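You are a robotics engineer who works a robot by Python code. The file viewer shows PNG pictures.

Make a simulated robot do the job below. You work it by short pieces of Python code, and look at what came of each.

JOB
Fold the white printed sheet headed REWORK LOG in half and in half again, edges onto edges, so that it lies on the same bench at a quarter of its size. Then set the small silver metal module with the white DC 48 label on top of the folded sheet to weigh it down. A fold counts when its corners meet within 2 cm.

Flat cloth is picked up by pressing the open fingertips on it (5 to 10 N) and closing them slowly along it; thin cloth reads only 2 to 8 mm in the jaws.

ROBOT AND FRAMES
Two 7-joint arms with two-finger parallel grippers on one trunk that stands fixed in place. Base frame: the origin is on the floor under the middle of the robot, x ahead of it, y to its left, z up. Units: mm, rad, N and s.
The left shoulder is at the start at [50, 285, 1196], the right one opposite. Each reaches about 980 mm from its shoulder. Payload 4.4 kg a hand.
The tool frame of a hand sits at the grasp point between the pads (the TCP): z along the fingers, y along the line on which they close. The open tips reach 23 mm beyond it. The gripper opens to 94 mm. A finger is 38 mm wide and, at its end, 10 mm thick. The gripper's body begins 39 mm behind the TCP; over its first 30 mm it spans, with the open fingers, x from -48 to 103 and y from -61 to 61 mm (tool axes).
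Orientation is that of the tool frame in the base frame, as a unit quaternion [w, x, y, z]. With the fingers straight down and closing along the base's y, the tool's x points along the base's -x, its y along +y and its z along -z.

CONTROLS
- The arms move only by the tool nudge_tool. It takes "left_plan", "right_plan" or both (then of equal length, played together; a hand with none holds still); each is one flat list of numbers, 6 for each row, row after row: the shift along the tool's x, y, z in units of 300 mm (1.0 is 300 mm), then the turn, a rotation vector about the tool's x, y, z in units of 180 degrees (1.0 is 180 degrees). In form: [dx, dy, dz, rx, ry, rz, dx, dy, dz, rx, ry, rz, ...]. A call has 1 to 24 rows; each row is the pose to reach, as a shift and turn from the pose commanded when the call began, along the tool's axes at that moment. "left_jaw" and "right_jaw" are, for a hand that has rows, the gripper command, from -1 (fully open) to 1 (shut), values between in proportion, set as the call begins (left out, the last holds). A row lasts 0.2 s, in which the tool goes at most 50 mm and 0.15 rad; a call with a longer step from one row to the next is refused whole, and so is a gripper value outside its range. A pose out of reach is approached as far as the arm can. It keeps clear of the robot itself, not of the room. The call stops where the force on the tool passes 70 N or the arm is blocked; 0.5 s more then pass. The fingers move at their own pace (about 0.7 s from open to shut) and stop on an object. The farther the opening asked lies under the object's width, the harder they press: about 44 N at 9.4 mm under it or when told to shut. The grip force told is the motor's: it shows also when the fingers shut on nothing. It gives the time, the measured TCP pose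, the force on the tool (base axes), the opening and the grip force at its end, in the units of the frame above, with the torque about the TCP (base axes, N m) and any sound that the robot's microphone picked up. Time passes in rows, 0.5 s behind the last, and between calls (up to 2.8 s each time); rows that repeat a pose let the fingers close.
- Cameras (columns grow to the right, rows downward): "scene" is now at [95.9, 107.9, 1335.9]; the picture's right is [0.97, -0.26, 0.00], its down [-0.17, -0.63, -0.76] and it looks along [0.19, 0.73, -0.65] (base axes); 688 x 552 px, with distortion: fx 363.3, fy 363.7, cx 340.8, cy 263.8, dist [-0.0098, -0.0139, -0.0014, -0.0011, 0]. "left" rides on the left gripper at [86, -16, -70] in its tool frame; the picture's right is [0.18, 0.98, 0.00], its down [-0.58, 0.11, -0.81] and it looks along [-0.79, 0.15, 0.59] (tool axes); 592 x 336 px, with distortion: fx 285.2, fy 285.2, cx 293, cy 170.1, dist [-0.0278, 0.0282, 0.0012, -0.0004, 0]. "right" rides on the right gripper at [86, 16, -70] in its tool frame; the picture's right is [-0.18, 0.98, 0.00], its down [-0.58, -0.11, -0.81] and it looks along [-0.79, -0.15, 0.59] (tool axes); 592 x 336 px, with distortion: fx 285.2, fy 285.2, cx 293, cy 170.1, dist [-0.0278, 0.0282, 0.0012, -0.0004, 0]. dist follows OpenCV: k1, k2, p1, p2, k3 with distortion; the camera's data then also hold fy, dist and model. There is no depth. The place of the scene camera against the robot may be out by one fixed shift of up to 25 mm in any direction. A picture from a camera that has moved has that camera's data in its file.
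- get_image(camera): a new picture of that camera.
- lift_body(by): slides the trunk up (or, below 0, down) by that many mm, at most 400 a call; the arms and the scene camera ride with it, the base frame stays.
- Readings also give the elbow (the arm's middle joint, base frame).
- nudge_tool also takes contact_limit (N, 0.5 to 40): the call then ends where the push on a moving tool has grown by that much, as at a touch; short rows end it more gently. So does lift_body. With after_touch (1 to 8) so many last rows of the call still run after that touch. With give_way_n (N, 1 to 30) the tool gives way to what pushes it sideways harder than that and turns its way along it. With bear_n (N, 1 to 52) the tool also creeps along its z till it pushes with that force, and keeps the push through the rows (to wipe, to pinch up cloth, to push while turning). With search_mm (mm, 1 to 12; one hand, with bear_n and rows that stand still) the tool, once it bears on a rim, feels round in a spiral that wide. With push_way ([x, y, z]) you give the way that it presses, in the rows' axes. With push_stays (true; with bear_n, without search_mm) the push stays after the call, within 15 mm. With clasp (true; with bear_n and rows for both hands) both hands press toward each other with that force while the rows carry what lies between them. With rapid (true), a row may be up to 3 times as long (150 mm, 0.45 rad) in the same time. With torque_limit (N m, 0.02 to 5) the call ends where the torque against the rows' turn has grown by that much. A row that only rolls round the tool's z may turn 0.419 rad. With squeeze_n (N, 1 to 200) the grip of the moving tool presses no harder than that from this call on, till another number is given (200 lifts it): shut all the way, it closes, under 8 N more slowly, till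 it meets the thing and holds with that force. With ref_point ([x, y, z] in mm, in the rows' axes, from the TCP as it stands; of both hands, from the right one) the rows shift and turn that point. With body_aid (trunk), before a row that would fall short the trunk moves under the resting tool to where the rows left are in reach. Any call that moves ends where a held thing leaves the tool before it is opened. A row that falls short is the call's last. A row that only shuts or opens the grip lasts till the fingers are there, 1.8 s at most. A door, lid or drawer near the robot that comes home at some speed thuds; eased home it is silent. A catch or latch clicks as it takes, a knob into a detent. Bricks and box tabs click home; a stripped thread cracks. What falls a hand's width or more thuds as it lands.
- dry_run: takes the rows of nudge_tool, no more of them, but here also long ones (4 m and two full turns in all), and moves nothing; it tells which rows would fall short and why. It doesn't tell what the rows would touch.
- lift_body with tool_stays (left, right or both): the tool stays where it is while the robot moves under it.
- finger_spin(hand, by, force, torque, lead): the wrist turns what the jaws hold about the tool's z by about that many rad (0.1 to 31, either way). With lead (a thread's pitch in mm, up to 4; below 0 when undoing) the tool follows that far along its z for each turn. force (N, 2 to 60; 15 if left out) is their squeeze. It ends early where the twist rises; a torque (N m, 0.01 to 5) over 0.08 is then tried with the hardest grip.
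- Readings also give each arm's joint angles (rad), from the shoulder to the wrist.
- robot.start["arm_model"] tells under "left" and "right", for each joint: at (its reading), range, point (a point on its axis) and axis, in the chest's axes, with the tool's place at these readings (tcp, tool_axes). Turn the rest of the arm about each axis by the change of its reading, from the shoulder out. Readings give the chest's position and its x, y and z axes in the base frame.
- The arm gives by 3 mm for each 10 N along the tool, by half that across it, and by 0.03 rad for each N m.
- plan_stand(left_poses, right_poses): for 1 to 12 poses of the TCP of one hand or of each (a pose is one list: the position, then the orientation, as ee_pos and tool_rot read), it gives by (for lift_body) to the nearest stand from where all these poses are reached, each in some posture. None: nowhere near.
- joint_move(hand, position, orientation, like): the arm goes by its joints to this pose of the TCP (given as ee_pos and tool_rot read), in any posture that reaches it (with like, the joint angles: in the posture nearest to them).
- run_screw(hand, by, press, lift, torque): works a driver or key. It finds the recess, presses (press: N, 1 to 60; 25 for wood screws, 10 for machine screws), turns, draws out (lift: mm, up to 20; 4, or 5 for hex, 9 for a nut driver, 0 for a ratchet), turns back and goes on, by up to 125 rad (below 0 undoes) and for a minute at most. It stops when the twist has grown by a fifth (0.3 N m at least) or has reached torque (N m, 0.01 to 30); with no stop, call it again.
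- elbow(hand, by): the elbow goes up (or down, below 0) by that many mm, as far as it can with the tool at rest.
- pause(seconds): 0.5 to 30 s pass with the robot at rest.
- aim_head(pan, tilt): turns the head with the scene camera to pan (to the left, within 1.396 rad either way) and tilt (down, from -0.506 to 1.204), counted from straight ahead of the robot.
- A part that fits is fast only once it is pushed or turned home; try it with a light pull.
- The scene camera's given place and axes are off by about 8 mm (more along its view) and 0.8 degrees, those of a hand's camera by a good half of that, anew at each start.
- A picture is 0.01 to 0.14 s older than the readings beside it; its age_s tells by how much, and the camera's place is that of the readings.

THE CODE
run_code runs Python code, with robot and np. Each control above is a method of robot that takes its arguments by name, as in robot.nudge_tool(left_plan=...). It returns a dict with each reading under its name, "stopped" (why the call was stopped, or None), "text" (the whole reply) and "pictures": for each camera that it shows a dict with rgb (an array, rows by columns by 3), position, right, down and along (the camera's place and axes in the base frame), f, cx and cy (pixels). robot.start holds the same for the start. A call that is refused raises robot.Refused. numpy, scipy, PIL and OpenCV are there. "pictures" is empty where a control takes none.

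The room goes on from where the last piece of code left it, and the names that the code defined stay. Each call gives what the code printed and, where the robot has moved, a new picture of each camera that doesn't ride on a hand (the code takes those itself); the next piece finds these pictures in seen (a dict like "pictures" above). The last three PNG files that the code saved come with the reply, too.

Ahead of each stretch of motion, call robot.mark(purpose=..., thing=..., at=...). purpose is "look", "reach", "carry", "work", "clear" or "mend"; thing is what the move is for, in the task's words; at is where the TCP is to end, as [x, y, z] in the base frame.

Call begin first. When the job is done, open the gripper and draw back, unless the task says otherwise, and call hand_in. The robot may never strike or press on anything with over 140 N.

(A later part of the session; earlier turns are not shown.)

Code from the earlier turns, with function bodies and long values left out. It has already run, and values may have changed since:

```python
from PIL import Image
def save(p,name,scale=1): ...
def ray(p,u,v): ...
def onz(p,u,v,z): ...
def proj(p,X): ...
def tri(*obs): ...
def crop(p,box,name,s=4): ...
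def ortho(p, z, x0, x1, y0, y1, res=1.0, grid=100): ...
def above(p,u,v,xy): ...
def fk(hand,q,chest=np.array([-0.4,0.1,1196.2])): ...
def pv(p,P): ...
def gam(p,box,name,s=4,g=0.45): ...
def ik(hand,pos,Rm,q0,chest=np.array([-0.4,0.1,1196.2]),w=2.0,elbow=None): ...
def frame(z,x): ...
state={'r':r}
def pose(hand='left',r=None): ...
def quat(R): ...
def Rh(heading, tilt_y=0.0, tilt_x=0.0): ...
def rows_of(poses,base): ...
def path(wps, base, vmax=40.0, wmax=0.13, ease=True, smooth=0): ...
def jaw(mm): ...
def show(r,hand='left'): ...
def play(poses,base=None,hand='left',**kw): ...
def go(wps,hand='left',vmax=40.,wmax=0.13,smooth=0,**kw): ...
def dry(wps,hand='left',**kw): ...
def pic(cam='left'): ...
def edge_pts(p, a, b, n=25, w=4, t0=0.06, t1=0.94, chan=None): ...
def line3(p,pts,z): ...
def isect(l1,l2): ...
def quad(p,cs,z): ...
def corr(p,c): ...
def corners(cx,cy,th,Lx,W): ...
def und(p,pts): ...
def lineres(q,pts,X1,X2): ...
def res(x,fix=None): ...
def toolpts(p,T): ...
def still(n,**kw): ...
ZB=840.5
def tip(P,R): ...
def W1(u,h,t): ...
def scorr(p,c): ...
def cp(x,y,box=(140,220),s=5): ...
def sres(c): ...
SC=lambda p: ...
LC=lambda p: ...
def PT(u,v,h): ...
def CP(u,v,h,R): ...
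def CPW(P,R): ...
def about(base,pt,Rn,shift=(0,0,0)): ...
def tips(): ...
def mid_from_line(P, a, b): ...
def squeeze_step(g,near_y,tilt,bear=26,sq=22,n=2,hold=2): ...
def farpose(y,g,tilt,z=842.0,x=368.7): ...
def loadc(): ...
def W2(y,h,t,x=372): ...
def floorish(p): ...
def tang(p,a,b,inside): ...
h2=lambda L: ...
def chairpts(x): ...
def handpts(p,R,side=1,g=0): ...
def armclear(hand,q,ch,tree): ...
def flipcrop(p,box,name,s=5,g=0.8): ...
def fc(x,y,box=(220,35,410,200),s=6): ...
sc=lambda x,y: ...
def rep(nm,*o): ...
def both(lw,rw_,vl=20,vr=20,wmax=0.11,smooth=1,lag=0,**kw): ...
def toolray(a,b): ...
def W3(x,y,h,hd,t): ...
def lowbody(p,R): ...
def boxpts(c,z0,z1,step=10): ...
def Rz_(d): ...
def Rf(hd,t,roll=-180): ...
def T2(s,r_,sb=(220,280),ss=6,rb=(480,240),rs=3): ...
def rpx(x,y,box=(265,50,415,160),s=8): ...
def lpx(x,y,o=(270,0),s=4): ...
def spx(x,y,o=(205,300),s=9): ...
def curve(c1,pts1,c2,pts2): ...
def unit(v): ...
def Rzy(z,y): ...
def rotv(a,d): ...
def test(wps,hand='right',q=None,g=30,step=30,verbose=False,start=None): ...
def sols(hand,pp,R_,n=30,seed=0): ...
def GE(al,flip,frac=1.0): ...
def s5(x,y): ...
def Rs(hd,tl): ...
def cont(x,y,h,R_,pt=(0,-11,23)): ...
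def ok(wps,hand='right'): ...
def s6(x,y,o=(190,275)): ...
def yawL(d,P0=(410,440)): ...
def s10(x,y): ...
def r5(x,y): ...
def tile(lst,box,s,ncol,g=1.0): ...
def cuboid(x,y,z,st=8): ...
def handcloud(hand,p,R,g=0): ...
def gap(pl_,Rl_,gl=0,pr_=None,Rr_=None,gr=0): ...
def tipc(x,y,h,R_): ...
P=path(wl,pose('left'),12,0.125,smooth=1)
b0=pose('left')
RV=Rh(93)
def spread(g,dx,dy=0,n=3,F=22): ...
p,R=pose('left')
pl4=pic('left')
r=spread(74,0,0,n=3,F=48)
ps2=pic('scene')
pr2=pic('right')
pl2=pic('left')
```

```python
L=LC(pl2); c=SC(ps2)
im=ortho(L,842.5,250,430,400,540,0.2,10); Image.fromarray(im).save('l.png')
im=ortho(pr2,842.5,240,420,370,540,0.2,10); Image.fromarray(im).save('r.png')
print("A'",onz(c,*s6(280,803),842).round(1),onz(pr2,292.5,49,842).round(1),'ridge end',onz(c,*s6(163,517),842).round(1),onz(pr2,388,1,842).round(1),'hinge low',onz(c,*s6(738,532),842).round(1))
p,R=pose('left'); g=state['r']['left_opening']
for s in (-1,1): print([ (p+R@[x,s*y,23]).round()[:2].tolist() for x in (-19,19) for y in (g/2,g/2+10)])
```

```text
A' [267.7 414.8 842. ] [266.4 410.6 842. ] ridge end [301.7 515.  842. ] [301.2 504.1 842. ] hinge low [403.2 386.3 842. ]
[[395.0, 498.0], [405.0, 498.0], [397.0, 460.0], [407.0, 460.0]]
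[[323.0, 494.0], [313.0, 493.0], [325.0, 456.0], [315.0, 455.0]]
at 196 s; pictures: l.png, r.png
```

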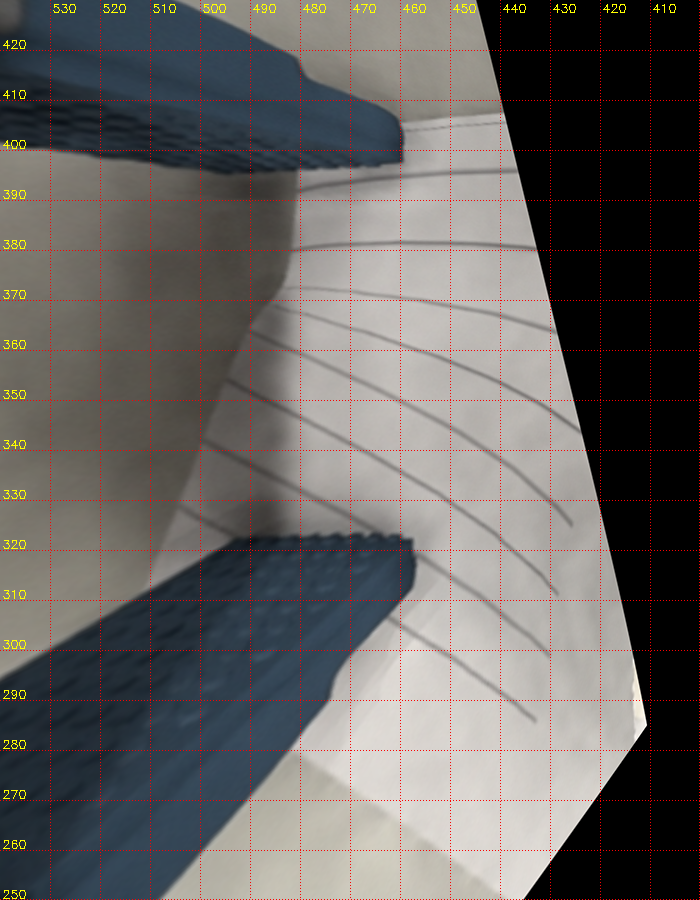

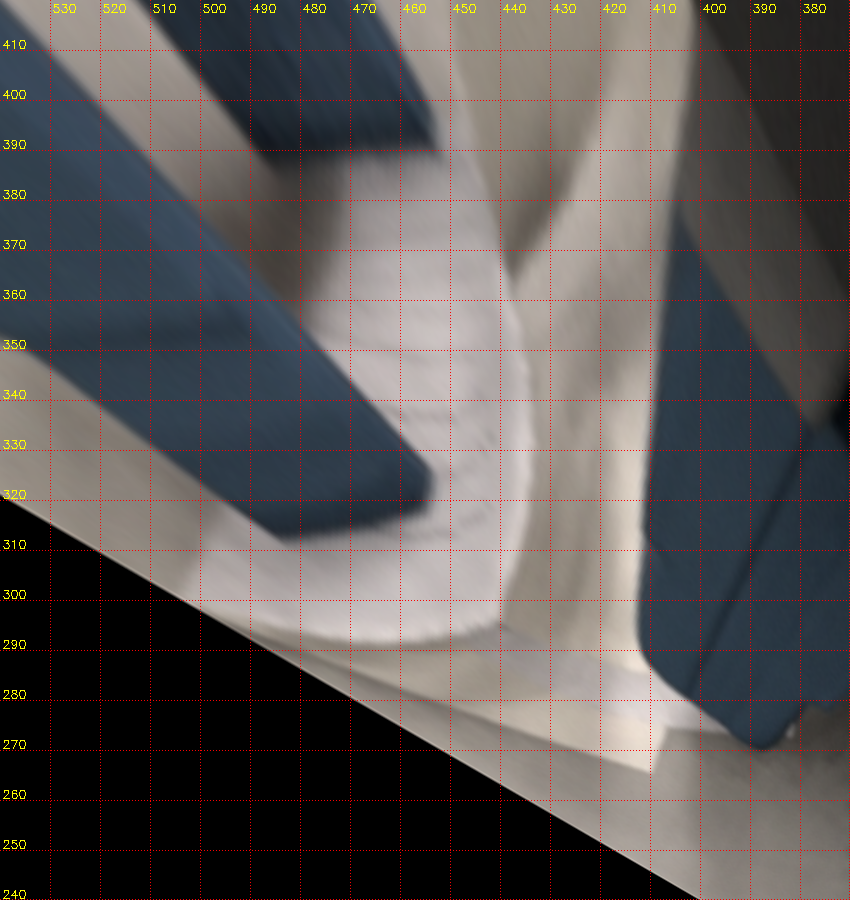

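```python
ps2=pic('scene'); pl2=pic('left'); pr2=pic('right')
print(pose('left')[0],pose('right')[0])
```

```text
[360.1 476.9 864.2] [286.5 376.5 862.2]
at 196 s; pictures: none, as the robot has not moved
```

```python
gam(ps2,(190,275,350,435),'s.png',6,0.9); save(pl2,'l.png',2); save(pr2,'r.png',2)
```

```text
at 196 s; pictures: s.png, l.png, r.png
```

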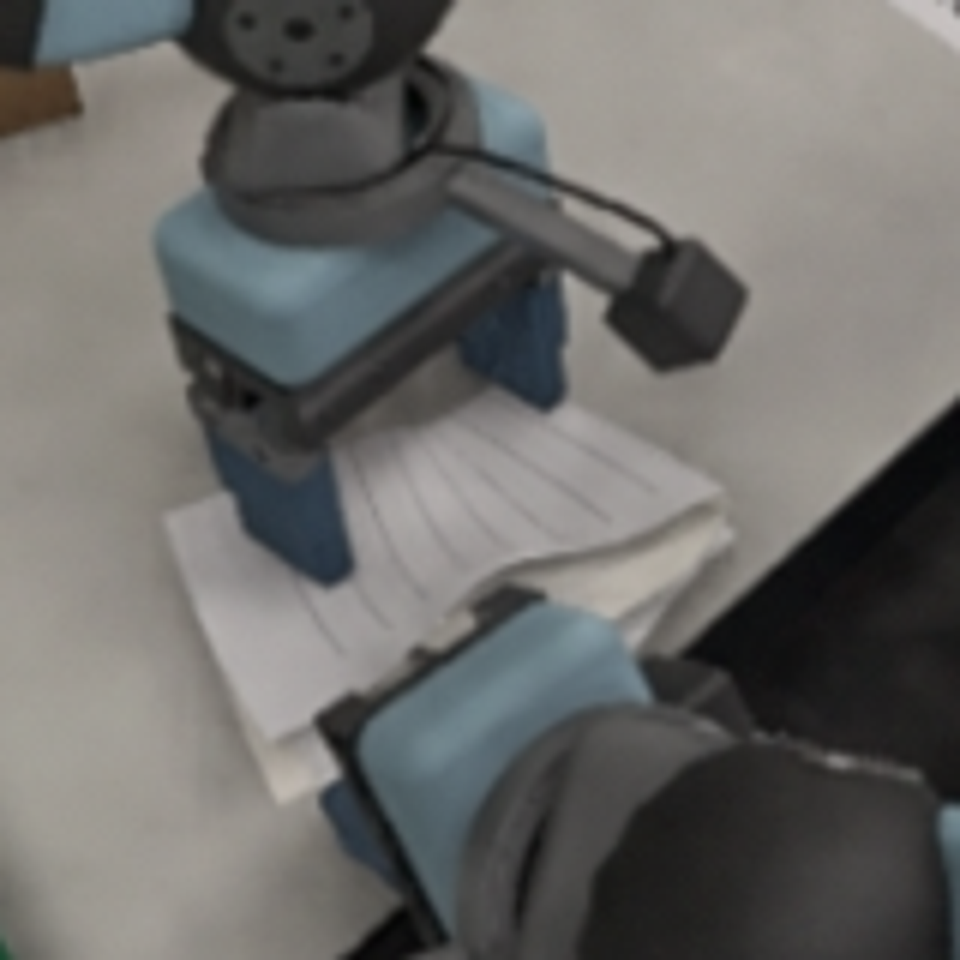

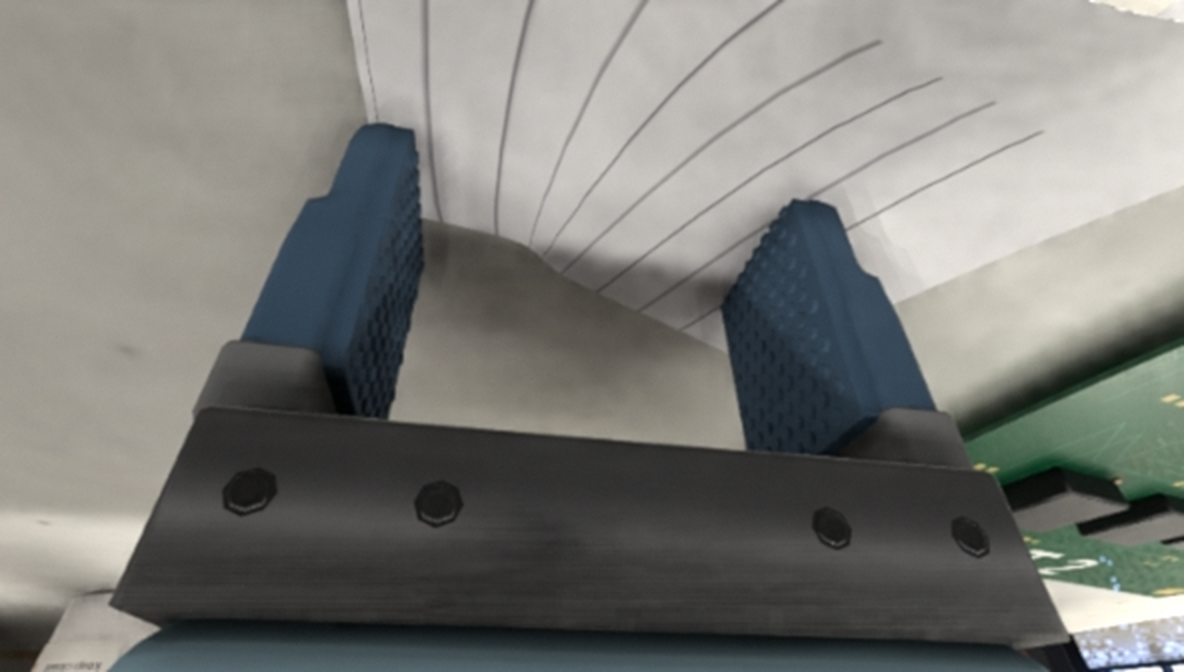

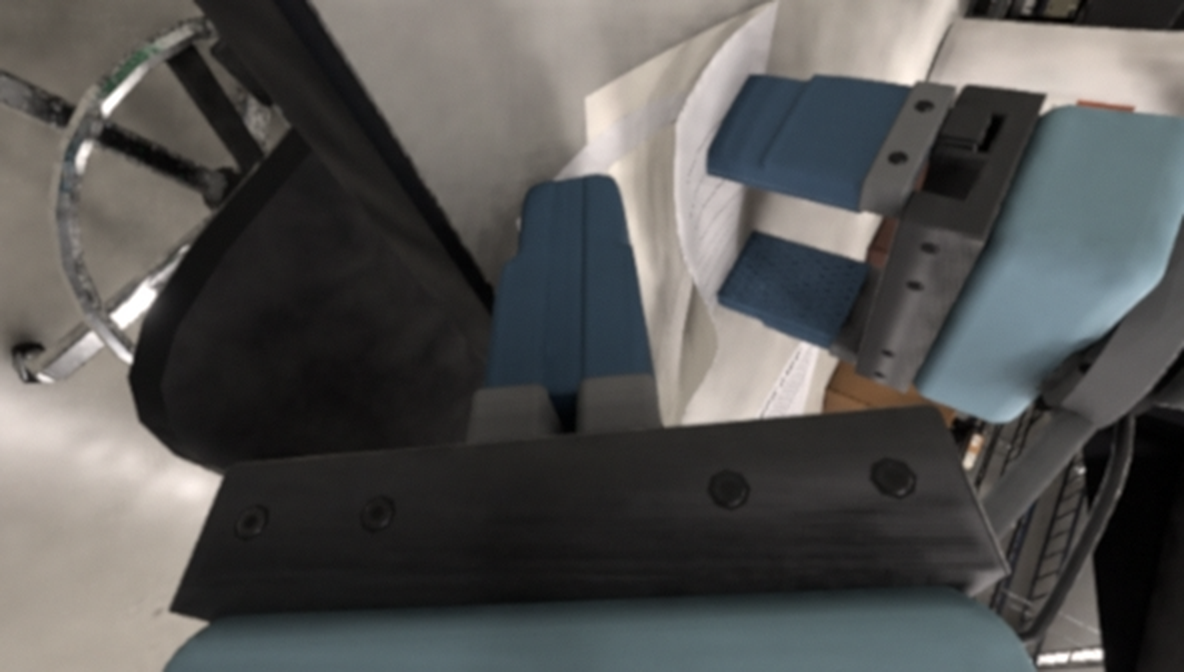

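```python
def O(c,z=ZB+1,g=0.8,res=0.25,box=(240,440,350,540),grid=20):
    im=ortho(c,z,*box,res,grid); return Image.fromarray((255*(im/255.)**g).astype('u1'))
O(SC(ps2)).save('a.png'); O(LC(pl2)).save('b.png'); O(pr2).save('c.png')
```

```text
at 196 s; pictures: a.png, b.png, c.png
```

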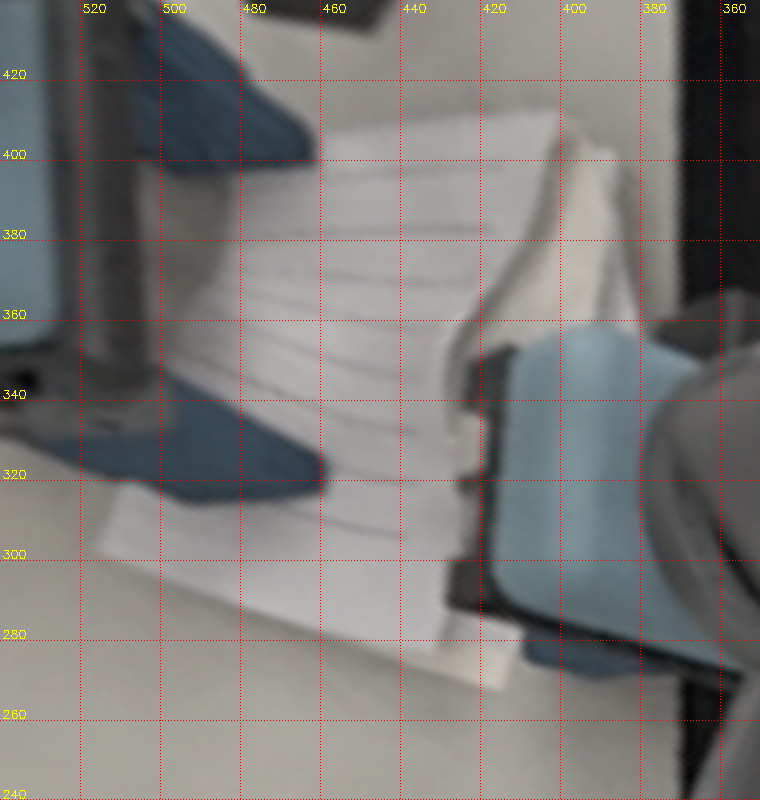

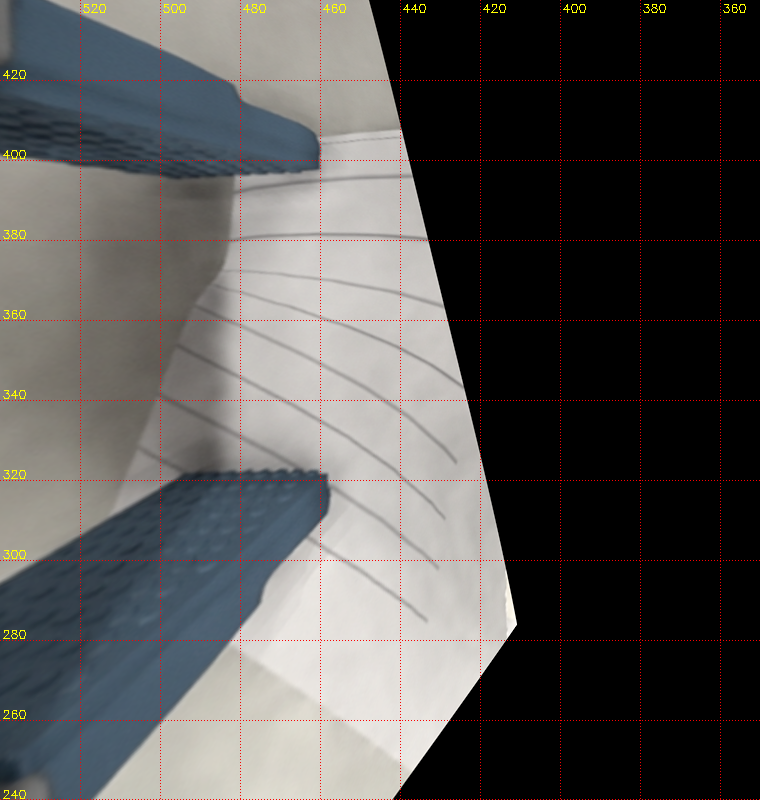

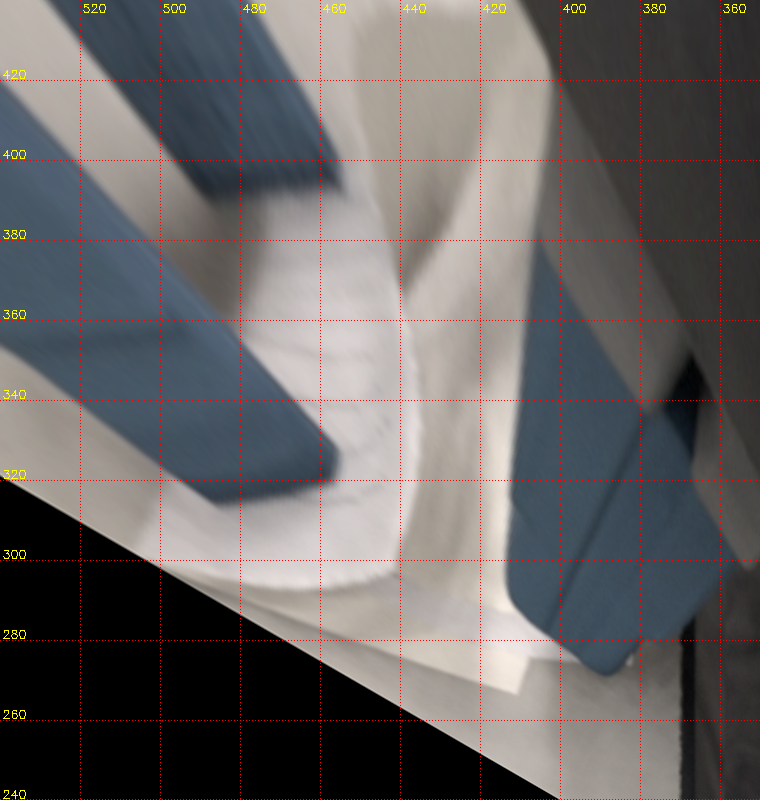

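```python
print(state['r']['text'])
def stance(ci,hd,g,h=0,ty=-4):
    R=Rh(hd,tilt_y=ty); return (np.array([*ci,ZB+h])-R@np.array([15,-(g/2+5.5),23]),R)
def outerc(P,g): return P[0]+P[1]@np.array([15,(g/2+5.5),23])
for hd,g in [(69,61),(75,73),(80,83),(85,93)]:
    P=stance((393,472),hd,g); print(hd,g,P[0].round(1),outerc(P,g).round(1),gap(P[0],P[1],g))
ok([stance((393,472),69,61,10),stance((393,472),69,61,0),stance((393,472),85,93,0)],'left')
```

```text
time_s: 196.1
left_ee_pos: [360.1, 476.9, 864.2]
left_tool_rot: [0.004, 0.725, -0.688, 0.002]
left_force: [8.0, 6.1, 48.4]
left_mean force: [7.98, 5.79, 47.14]
left_torque: [-0.59, 0.6, 0.15]
left_opening: 71.5
left_finger_force: 0.0
left_joint angles: [0.681, 1.583, -1.138, 2.222, 1.302, -1.199, 2.314]
left_elbow: [66.8, 705.4, 1170.6]
right_ee_pos: [286.5, 376.5, 862.2]
right_tool_rot: [0.022, 0.044, 0.885, 0.463]
right_force: [-2.6, -1.5, 14.8]
right_mean force: [-2.14, -1.86, 14.75]
right_still pressing with: 14
right_torque: [0.15, -0.04, 0.09]
right_opening: 0.0
right_finger_force: 33.8
right_joint angles: [1.101, -0.325, -1.806, 1.531, -2.623, 0.672, -0.794]
right_elbow: [398.1, -130.3, 994.4]
left joints allow a turn about the tool's z of: [5.236, -0.524]
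trunk travel left (down, up): [-256.0, 308.0]
chest position: [-2.8, -3.2, 1176.5]
chest axes: [[1.0, 0.0, 0.0029], [0.0, 1.0, 0.0043], [-0.0029, -0.0043, 1.0]]
head pan, tilt: [0.698, 0.62]
69 61 [364.2 497.4 864.5] [325.8 497.8 840.5] 24.09371076217173
75 73 [355.9 495.8 864.5] [311.9 493.7 840.5] 20.672721061155038
80 83 [349.  493.3 864.5] [300.4 488.3 840.5] 18.9204211934158
85 93 [342.4 489.8 864.5] [289.4 481.1 840.5] 18.83958808062103
every row is in reach
at 196 s; pictures: scene
```

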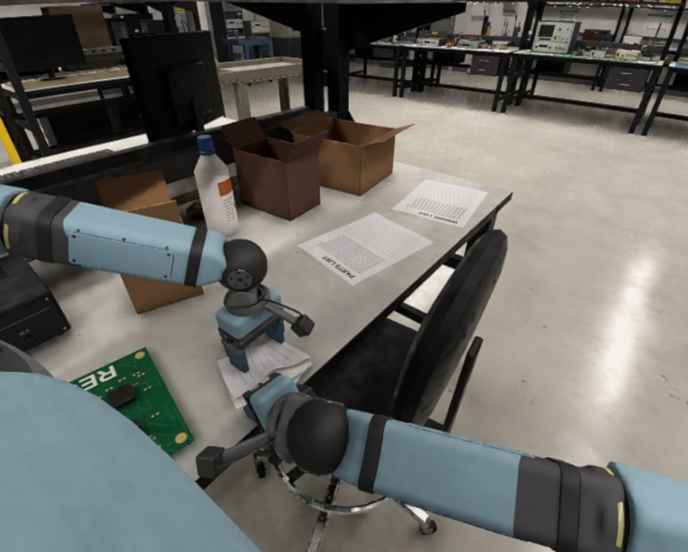

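```python
P=stance((393,472),69,61,0)
robot.mark(purpose='mend',thing='REWORK LOG sheet',at=[float(v) for v in P[0]])
p,R=pose('left')
r=go([(p+[0,0,20],R)],vmax=15)
print(pose('left')[0])
r=go([stance((393,472),69,61,7)],vmax=15,wmax=0.12,left_jaw=jaw(61))
ps3=pic('scene'); pl3=pic('left'); pr3=pic('right')
O(SC(ps3)).save('a.png'); O(LC(pl3)).save('b.png'); save(pr3,'c.png',2)
```

```text
t 197.1 stopped None pos [357.7, 478.7, 865.6] F [1.0, 0.6, 0.7] T [-0.02, 0.02, -0.01] open 73.9 grip 0.0 elbow [63.5, 704.6, 1170.8] q [0.679, 1.59, -1.134, 2.241, 1.288, -1.208, 2.327] chest z 1175.7
  > left joints allow a turn about the tool's z of: [5.236, -0.524]
[357.7 478.7 865.6]
t 198.6 stopped None pos [363.2, 496.9, 870.9] F [0.0, 0.8, 0.6] T [-0.02, 0.0, 0.03] open 60.8 grip 0.0 elbow [57.9, 704.8, 1178.8] q [0.674, 1.606, -1.117, 2.231, 1.237, -1.237, 1.908] chest z 1176.1
  > left joints allow a turn about the tool's z of: [4.887, -1.047]
at 199 s; pictures: scene, a.png, b.png, c.png
```

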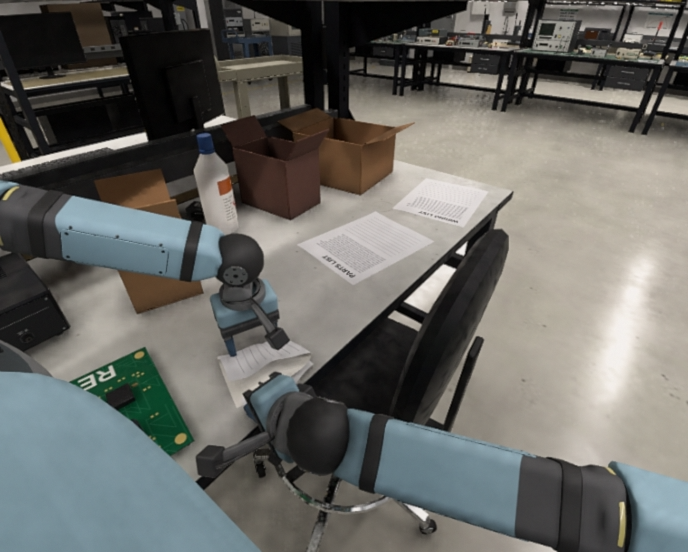

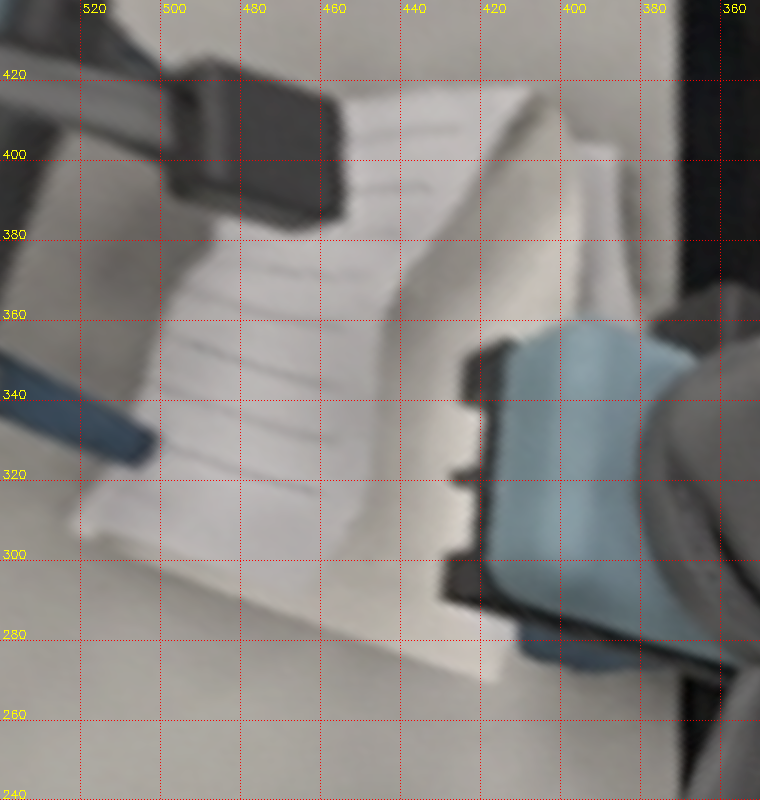

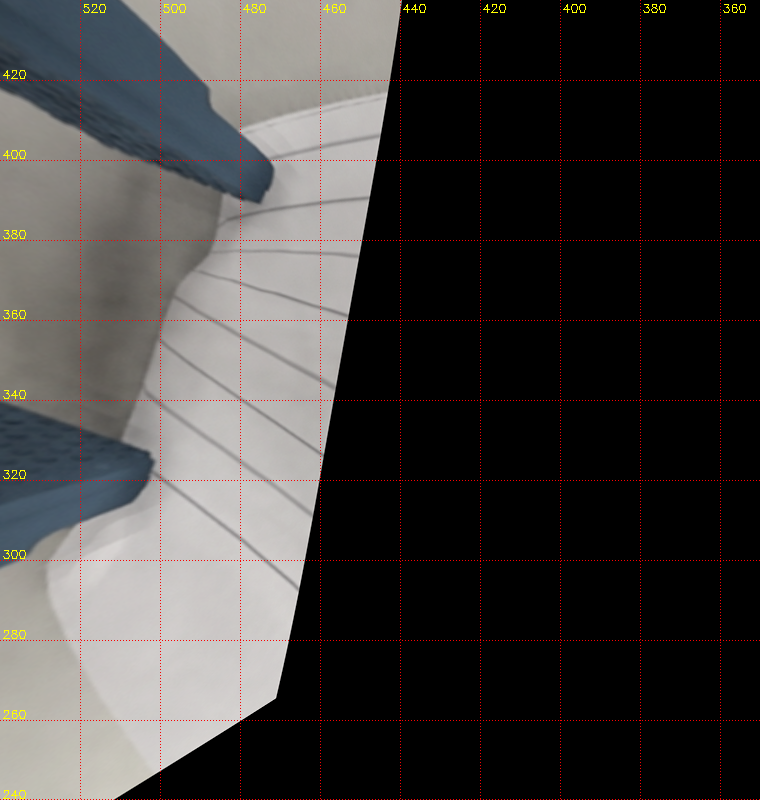

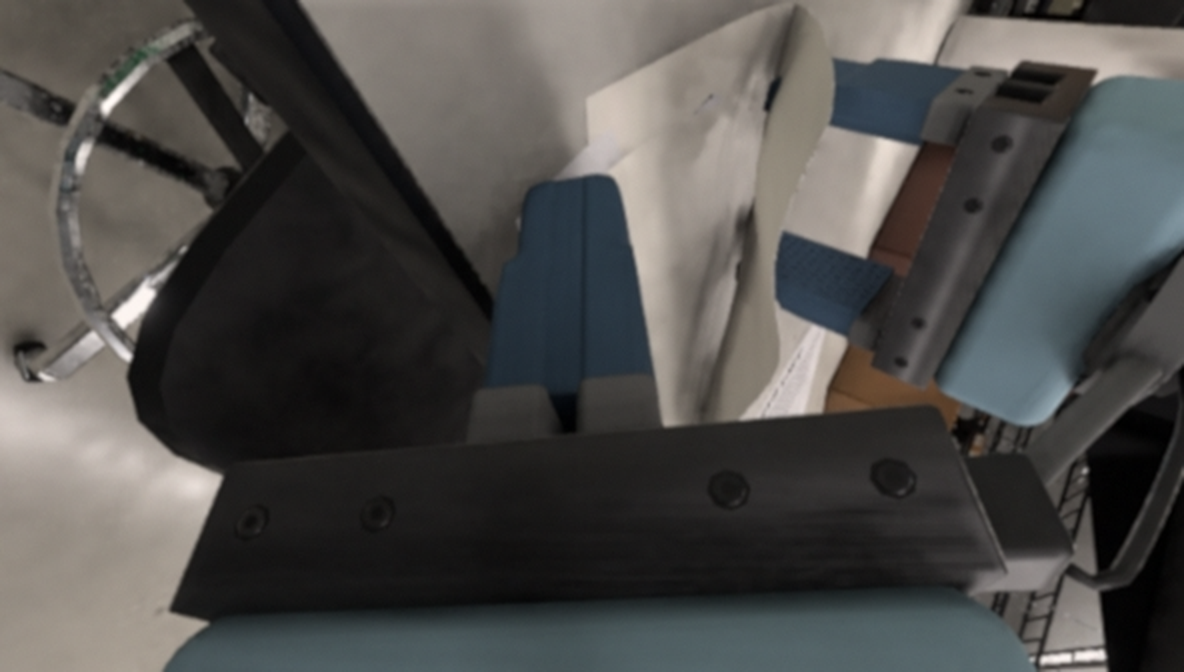

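```python
def rotcrop(p,box,name,s=5,g=0.8,a=90):
    A=(255*(p['rgb']/255.)**g).astype('u1'); im=Image.fromarray(A).crop(box).rotate(a,expand=True); im.resize((im.width*s,im.height*s),Image.BICUBIC).save(name)
rotcrop(pr3,(250,0,450,220),'c.png',5,1.3); gam(ps3,(190,275,350,435),'s.png',6,1.2); save(pl3,'l.png',2)
```

```text
at 199 s; pictures: c.png, s.png, l.png
```

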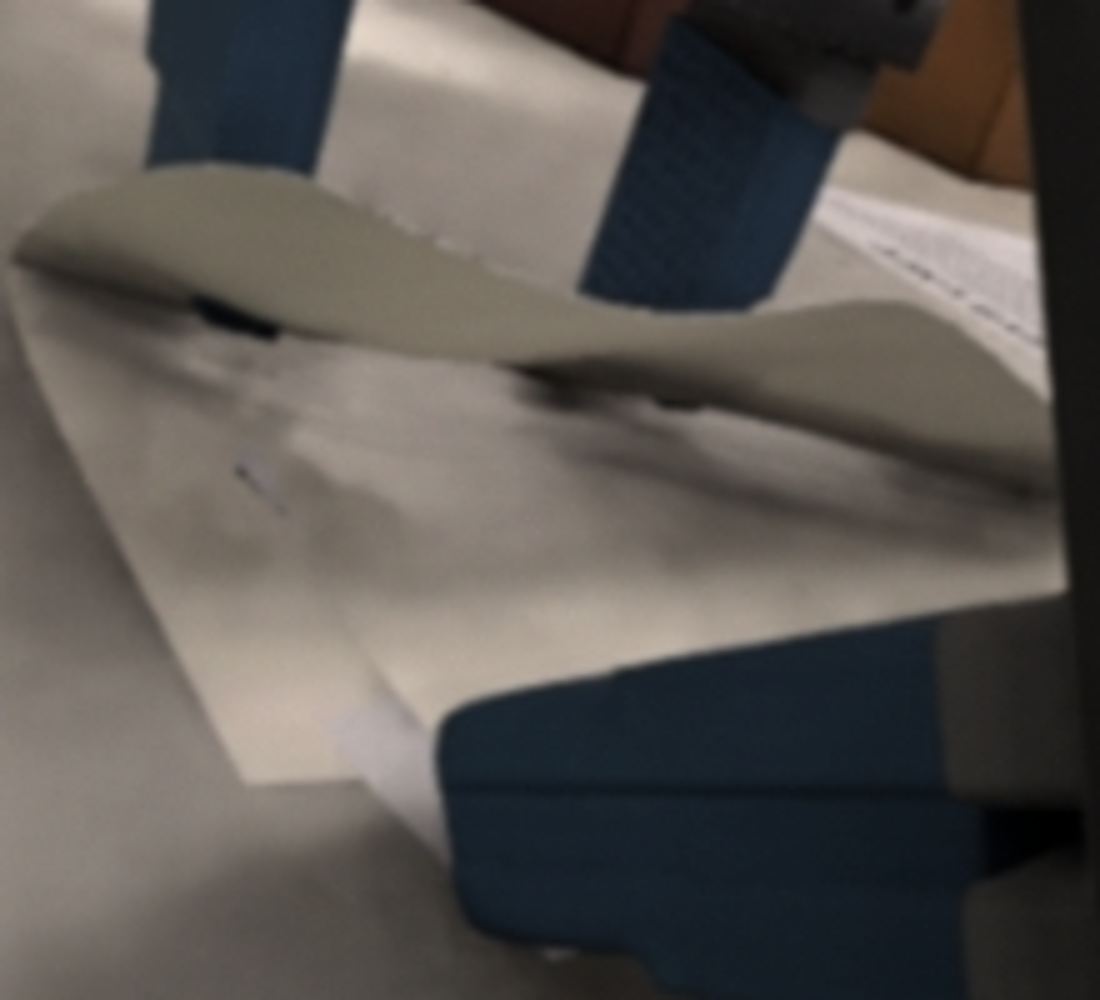

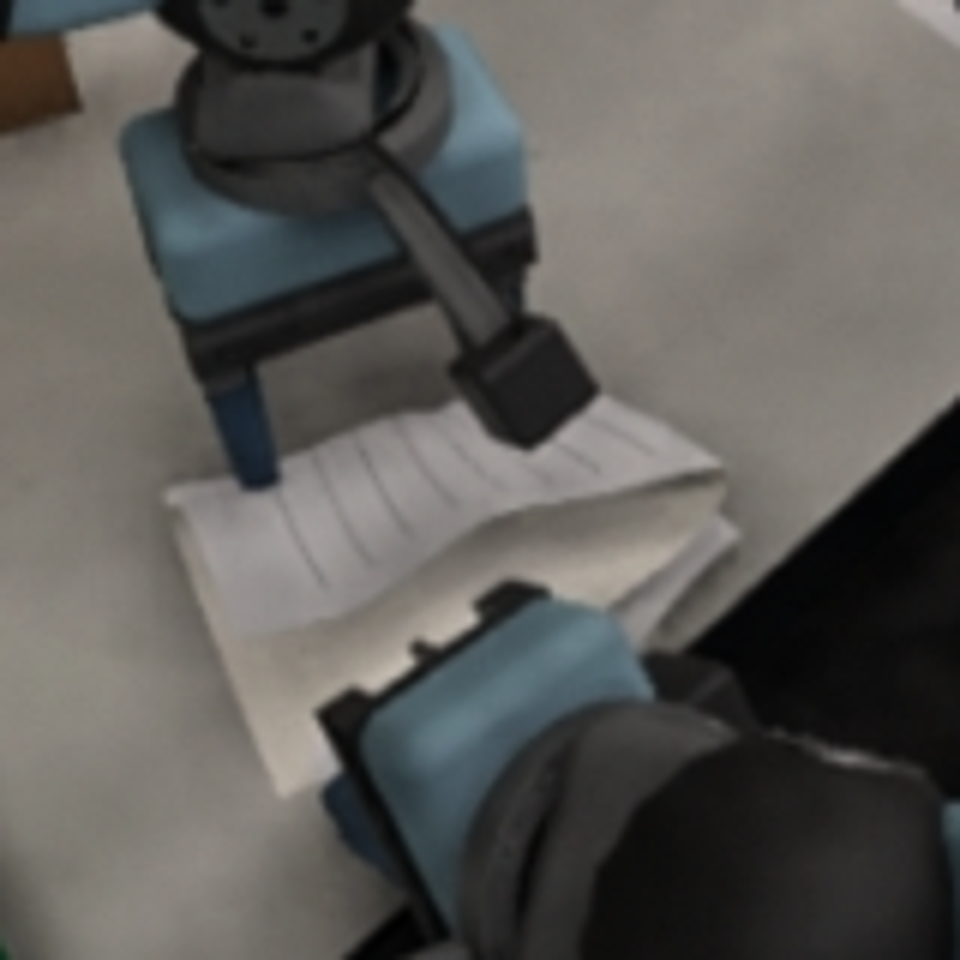

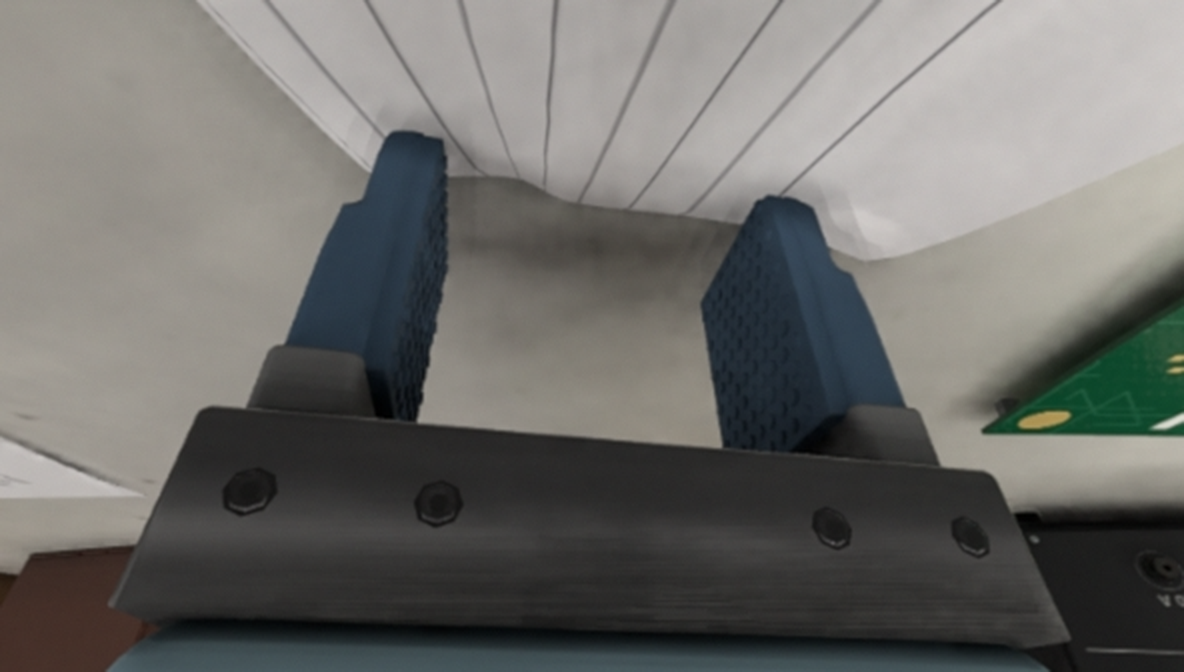

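```python
def ridge_view(p,name):
    O(LC(p),res=0.2,box=(270,420,440,540),grid=10).save(name)
P=stance((393,472),69,61,0.5)
r=play([P,P,P,P],bear_n=36)
pl4=pic('left'); ridge_view(pl4,'a.png')
def step_spread(hd0,g0,hd1,g1,F=36,n=3):
    a=stance((393,472),hd0,g0); b=stance((393,472),hd1,g1); p,R=pose('left')
    d=b[0]-a[0]; d[2]=0; Rn=rotv([0,0,1],hd1-hd0)@R
    r=play([(p+d,Rn)]*n,left_jaw=jaw(g1),bear_n=F); print('   R',r['right_ee_pos'],r['right_force']); return r
r=step_spread(69,61,73,73)
pl5=pic('left'); ps5=pic('scene'); ridge_view(pl5,'b.png'); O(SC(ps5)).save('c.png')
```

```text
t 199.6 stopped None pos [365.1, 498.0, 865.6] F [-4.4, 0.6, 35.0] T [-0.55, 0.23, -0.09] open 60.5 grip 0.1 elbow [58.8, 706.3, 1177.6] q [0.661, 1.6, -1.122, 2.21, 1.248, -1.203, 1.888] chest z 1176.2
  > left joints allow a turn about the tool's z of: [4.887, -1.047]
t 200.4 stopped None pos [360.5, 497.7, 865.2] F [8.7, 3.7, 36.7] T [-0.43, 0.37, -0.27] open 70.5 grip 0.0 elbow [57.3, 704.9, 1181.1] q [0.656, 1.609, -1.122, 2.218, 1.246, -1.199, 1.953] chest z 1176.5
  > left joints allow a turn about the tool's z of: [4.887, -0.873]
   R [288.3, 376.3, 861.9] [-0.8, -0.8, 13.9]
at 200 s; pictures: scene, a.png, b.png, c.png
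```

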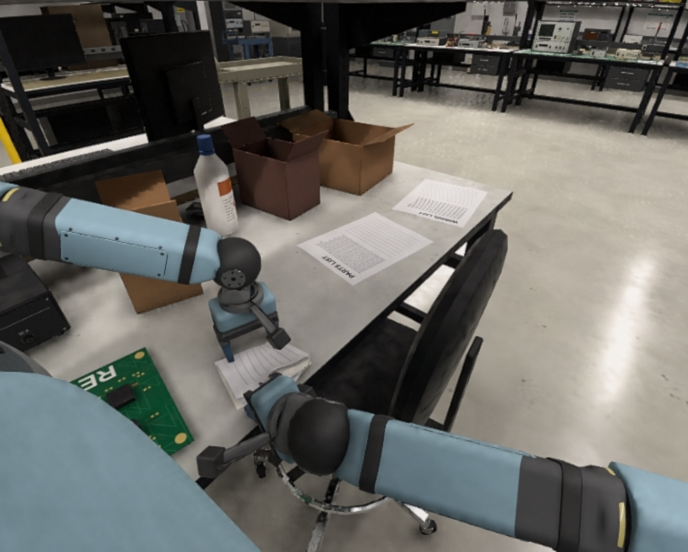

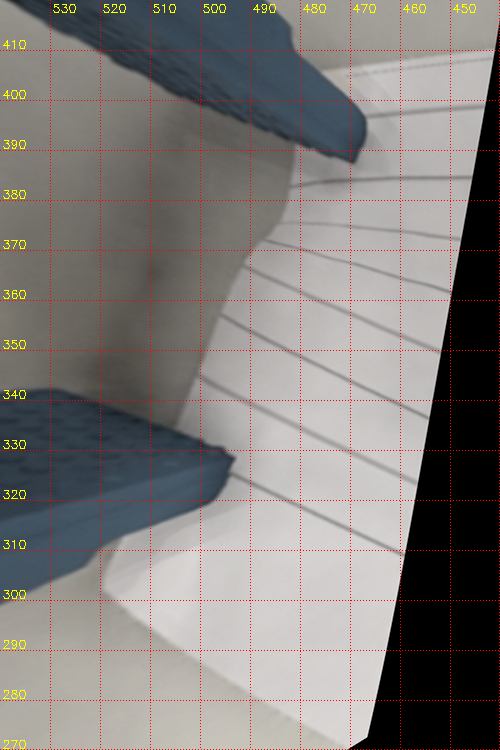

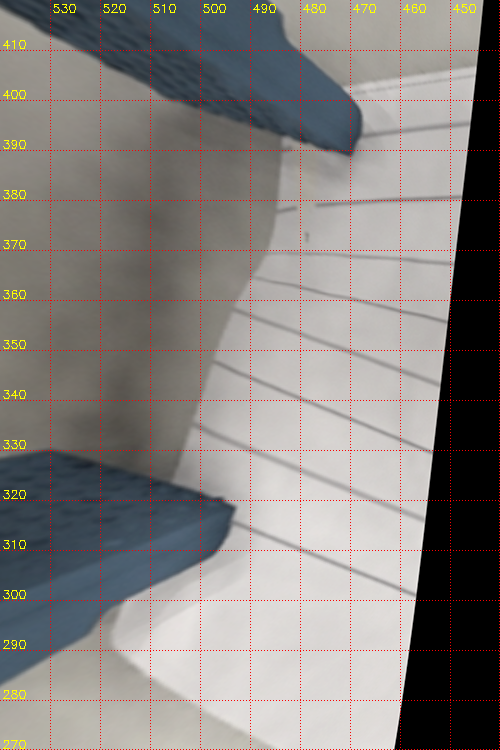

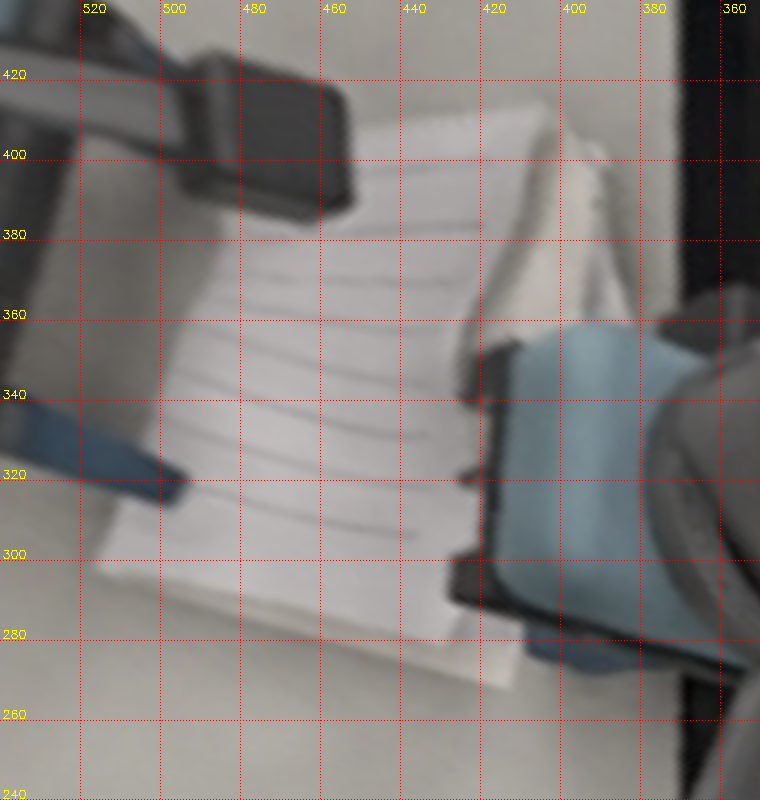

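```python
r=still(2,bear_n=48)
r=step_spread(73,73,77,84,F=48)
pl6=pic('left'); ps6=pic('scene'); pr6=pic('right'); ridge_view(pl6,'b.png'); O(SC(ps6)).save('c.png'); rotcrop(pr6,(250,0,450,220),'a.png',4,1.3)
```

```text
t 201.0 stopped None pos [360.6, 497.7, 865.1] F [7.1, 4.2, 44.9] T [-0.49, 0.45, -0.29] open 70.5 grip 0.1 elbow [57.3, 704.9, 1181.1] q [0.654, 1.607, -1.122, 2.215, 1.25, -1.197, 1.95] chest z 1176.9
  > left joints allow a turn about the tool's z of: [4.887, -0.873]
t 202.0 stopped None pos [356.2, 497.2, 863.9] F [12.4, 6.8, 49.2] T [-0.48, 0.51, -0.33] open 81.1 grip 0.1 elbow [57.0, 707.8, 1182.6] q [0.649, 1.618, -1.126, 2.227, 1.246, -1.196, 2.026] chest z 1176.8
  > left joints allow a turn about the tool's z of: [5.061, -0.873]
   R [287.2, 374.6, 862.8] [-0.5, -3.5, 15.9]
at 202 s; pictures: scene, b.png, c.png, a.png
```

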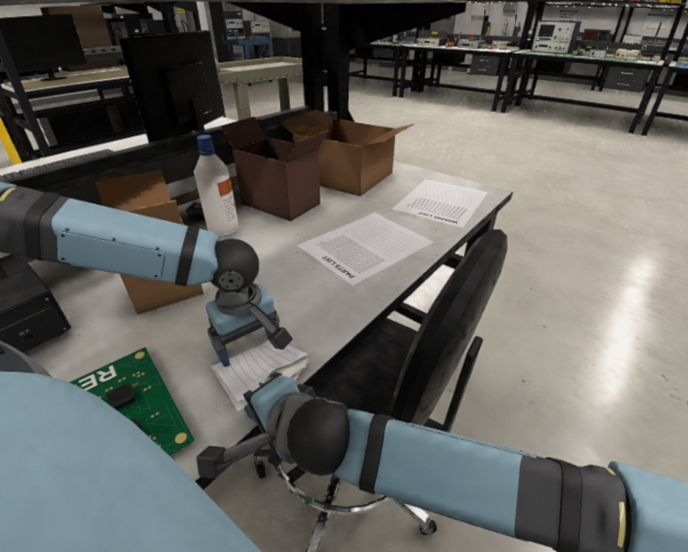

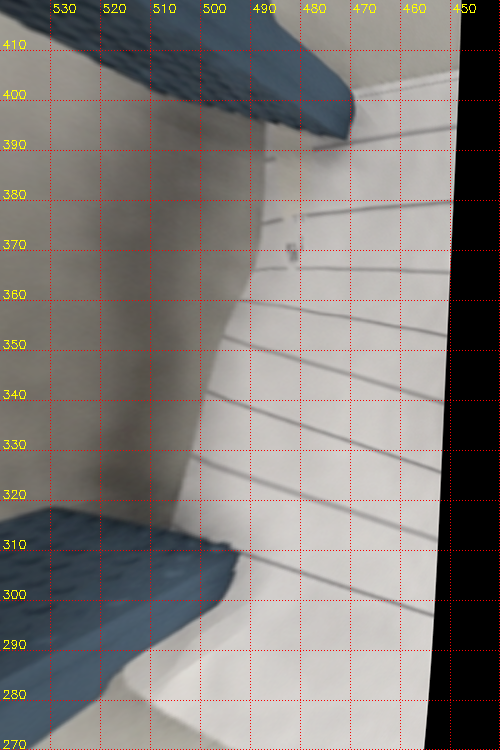

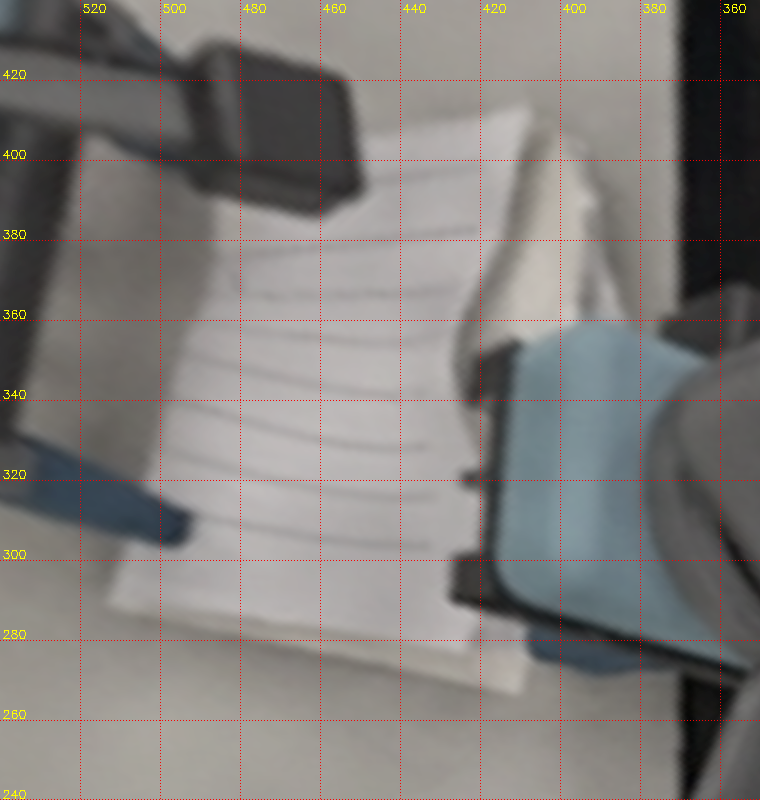

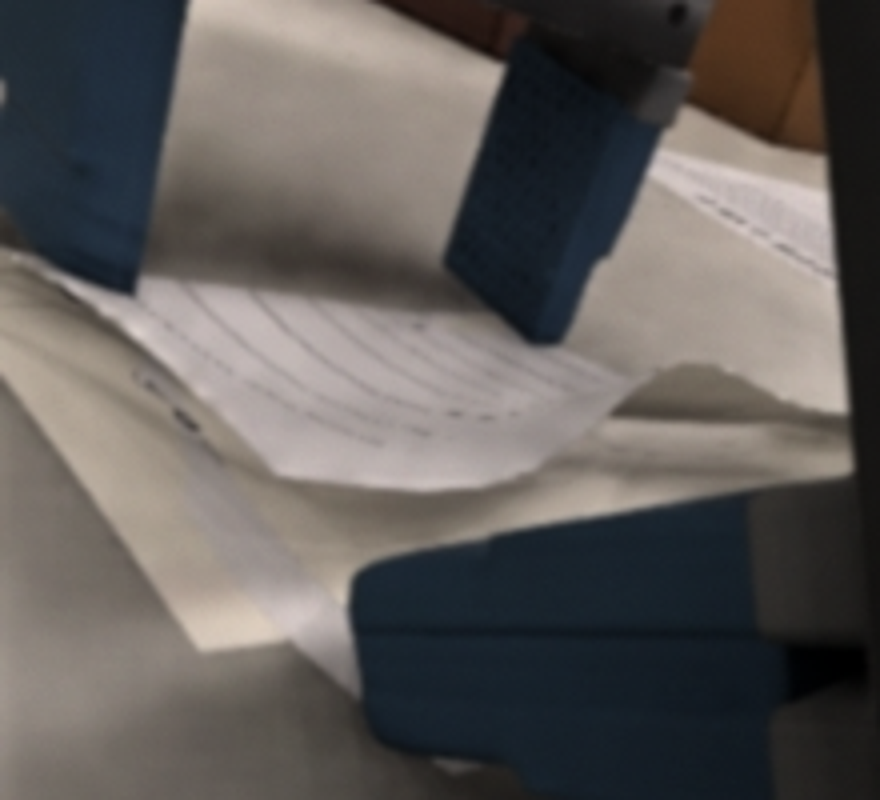

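```python
O(pr6,res=0.15,box=(250,360,360,520),grid=10,g=1.5).save('a.png')
im=ortho(LC(pl6),ZB+1,270,420,440,540,0.15,0).astype(float); gch=im.mean(2); lo,hi=np.percentile(gch[gch>150],[2,99.5]); Image.fromarray(np.clip((im-lo)/(hi-lo)*255,0,255).astype('u1')).save('b.png')
names=[k for k,v in globals().items() if isinstance(v,dict) and 'rgb' in v]; print(names)
```

```text
['L', 'S0', 'S1', 'L0', 'S2', 'c', 'S3', 'S4', 'S5', 'L1', 'S6', 'L2', 'L3', 'L4', 'S7', 'L5', 'S8', 'L6', 'S9', 'L7', 'S10', 'ps', 'L8', 'S11', 'L9', 'S12', 'L10', 'S13', 'L11', 'S14', 'L12', 'S15', 'L13', 'S16', 'L14', 'S17', 'p0', 'L15', 'S18', 'L16', 'S19', 'L17', 'S20', 'L18', 'S21', 'L19', 'S22', 'L20', 'S23', 'L21', 'S24', 'L22', 'S25', 'L23', 'S26', 'c0', 'L24', 'S27', 'L25', 'S28', 'L26', 'S29', 'La', 'L27', 'S30', 'L28', 'S31', 'L29', 'S32', 'P_', 'S_', 'L30', 'S33', 'L31', 'S34', 'L32', 'S35', 'L33', 'S36', 'L34', 'S37', 'L35', 'S38', 'L36', 'S39', 'q_', 'S40', 'L37', 'S', 'L38', 'R2p', 'S41', 'L39', 'R3p', 'S42', 'pl', 'pr', 'psA', 'plA', 'prA', 'ps1', 'pl1', 'pr1', 'pr2', 'pl2', 'ps2', 'cam', 'pl3', 'pl4', 'ps3', 'pr3', 'pl5', 'ps5', 'pl6', 'ps6', 'pr6']
at 202 s; pictures: a.png, b.png
```

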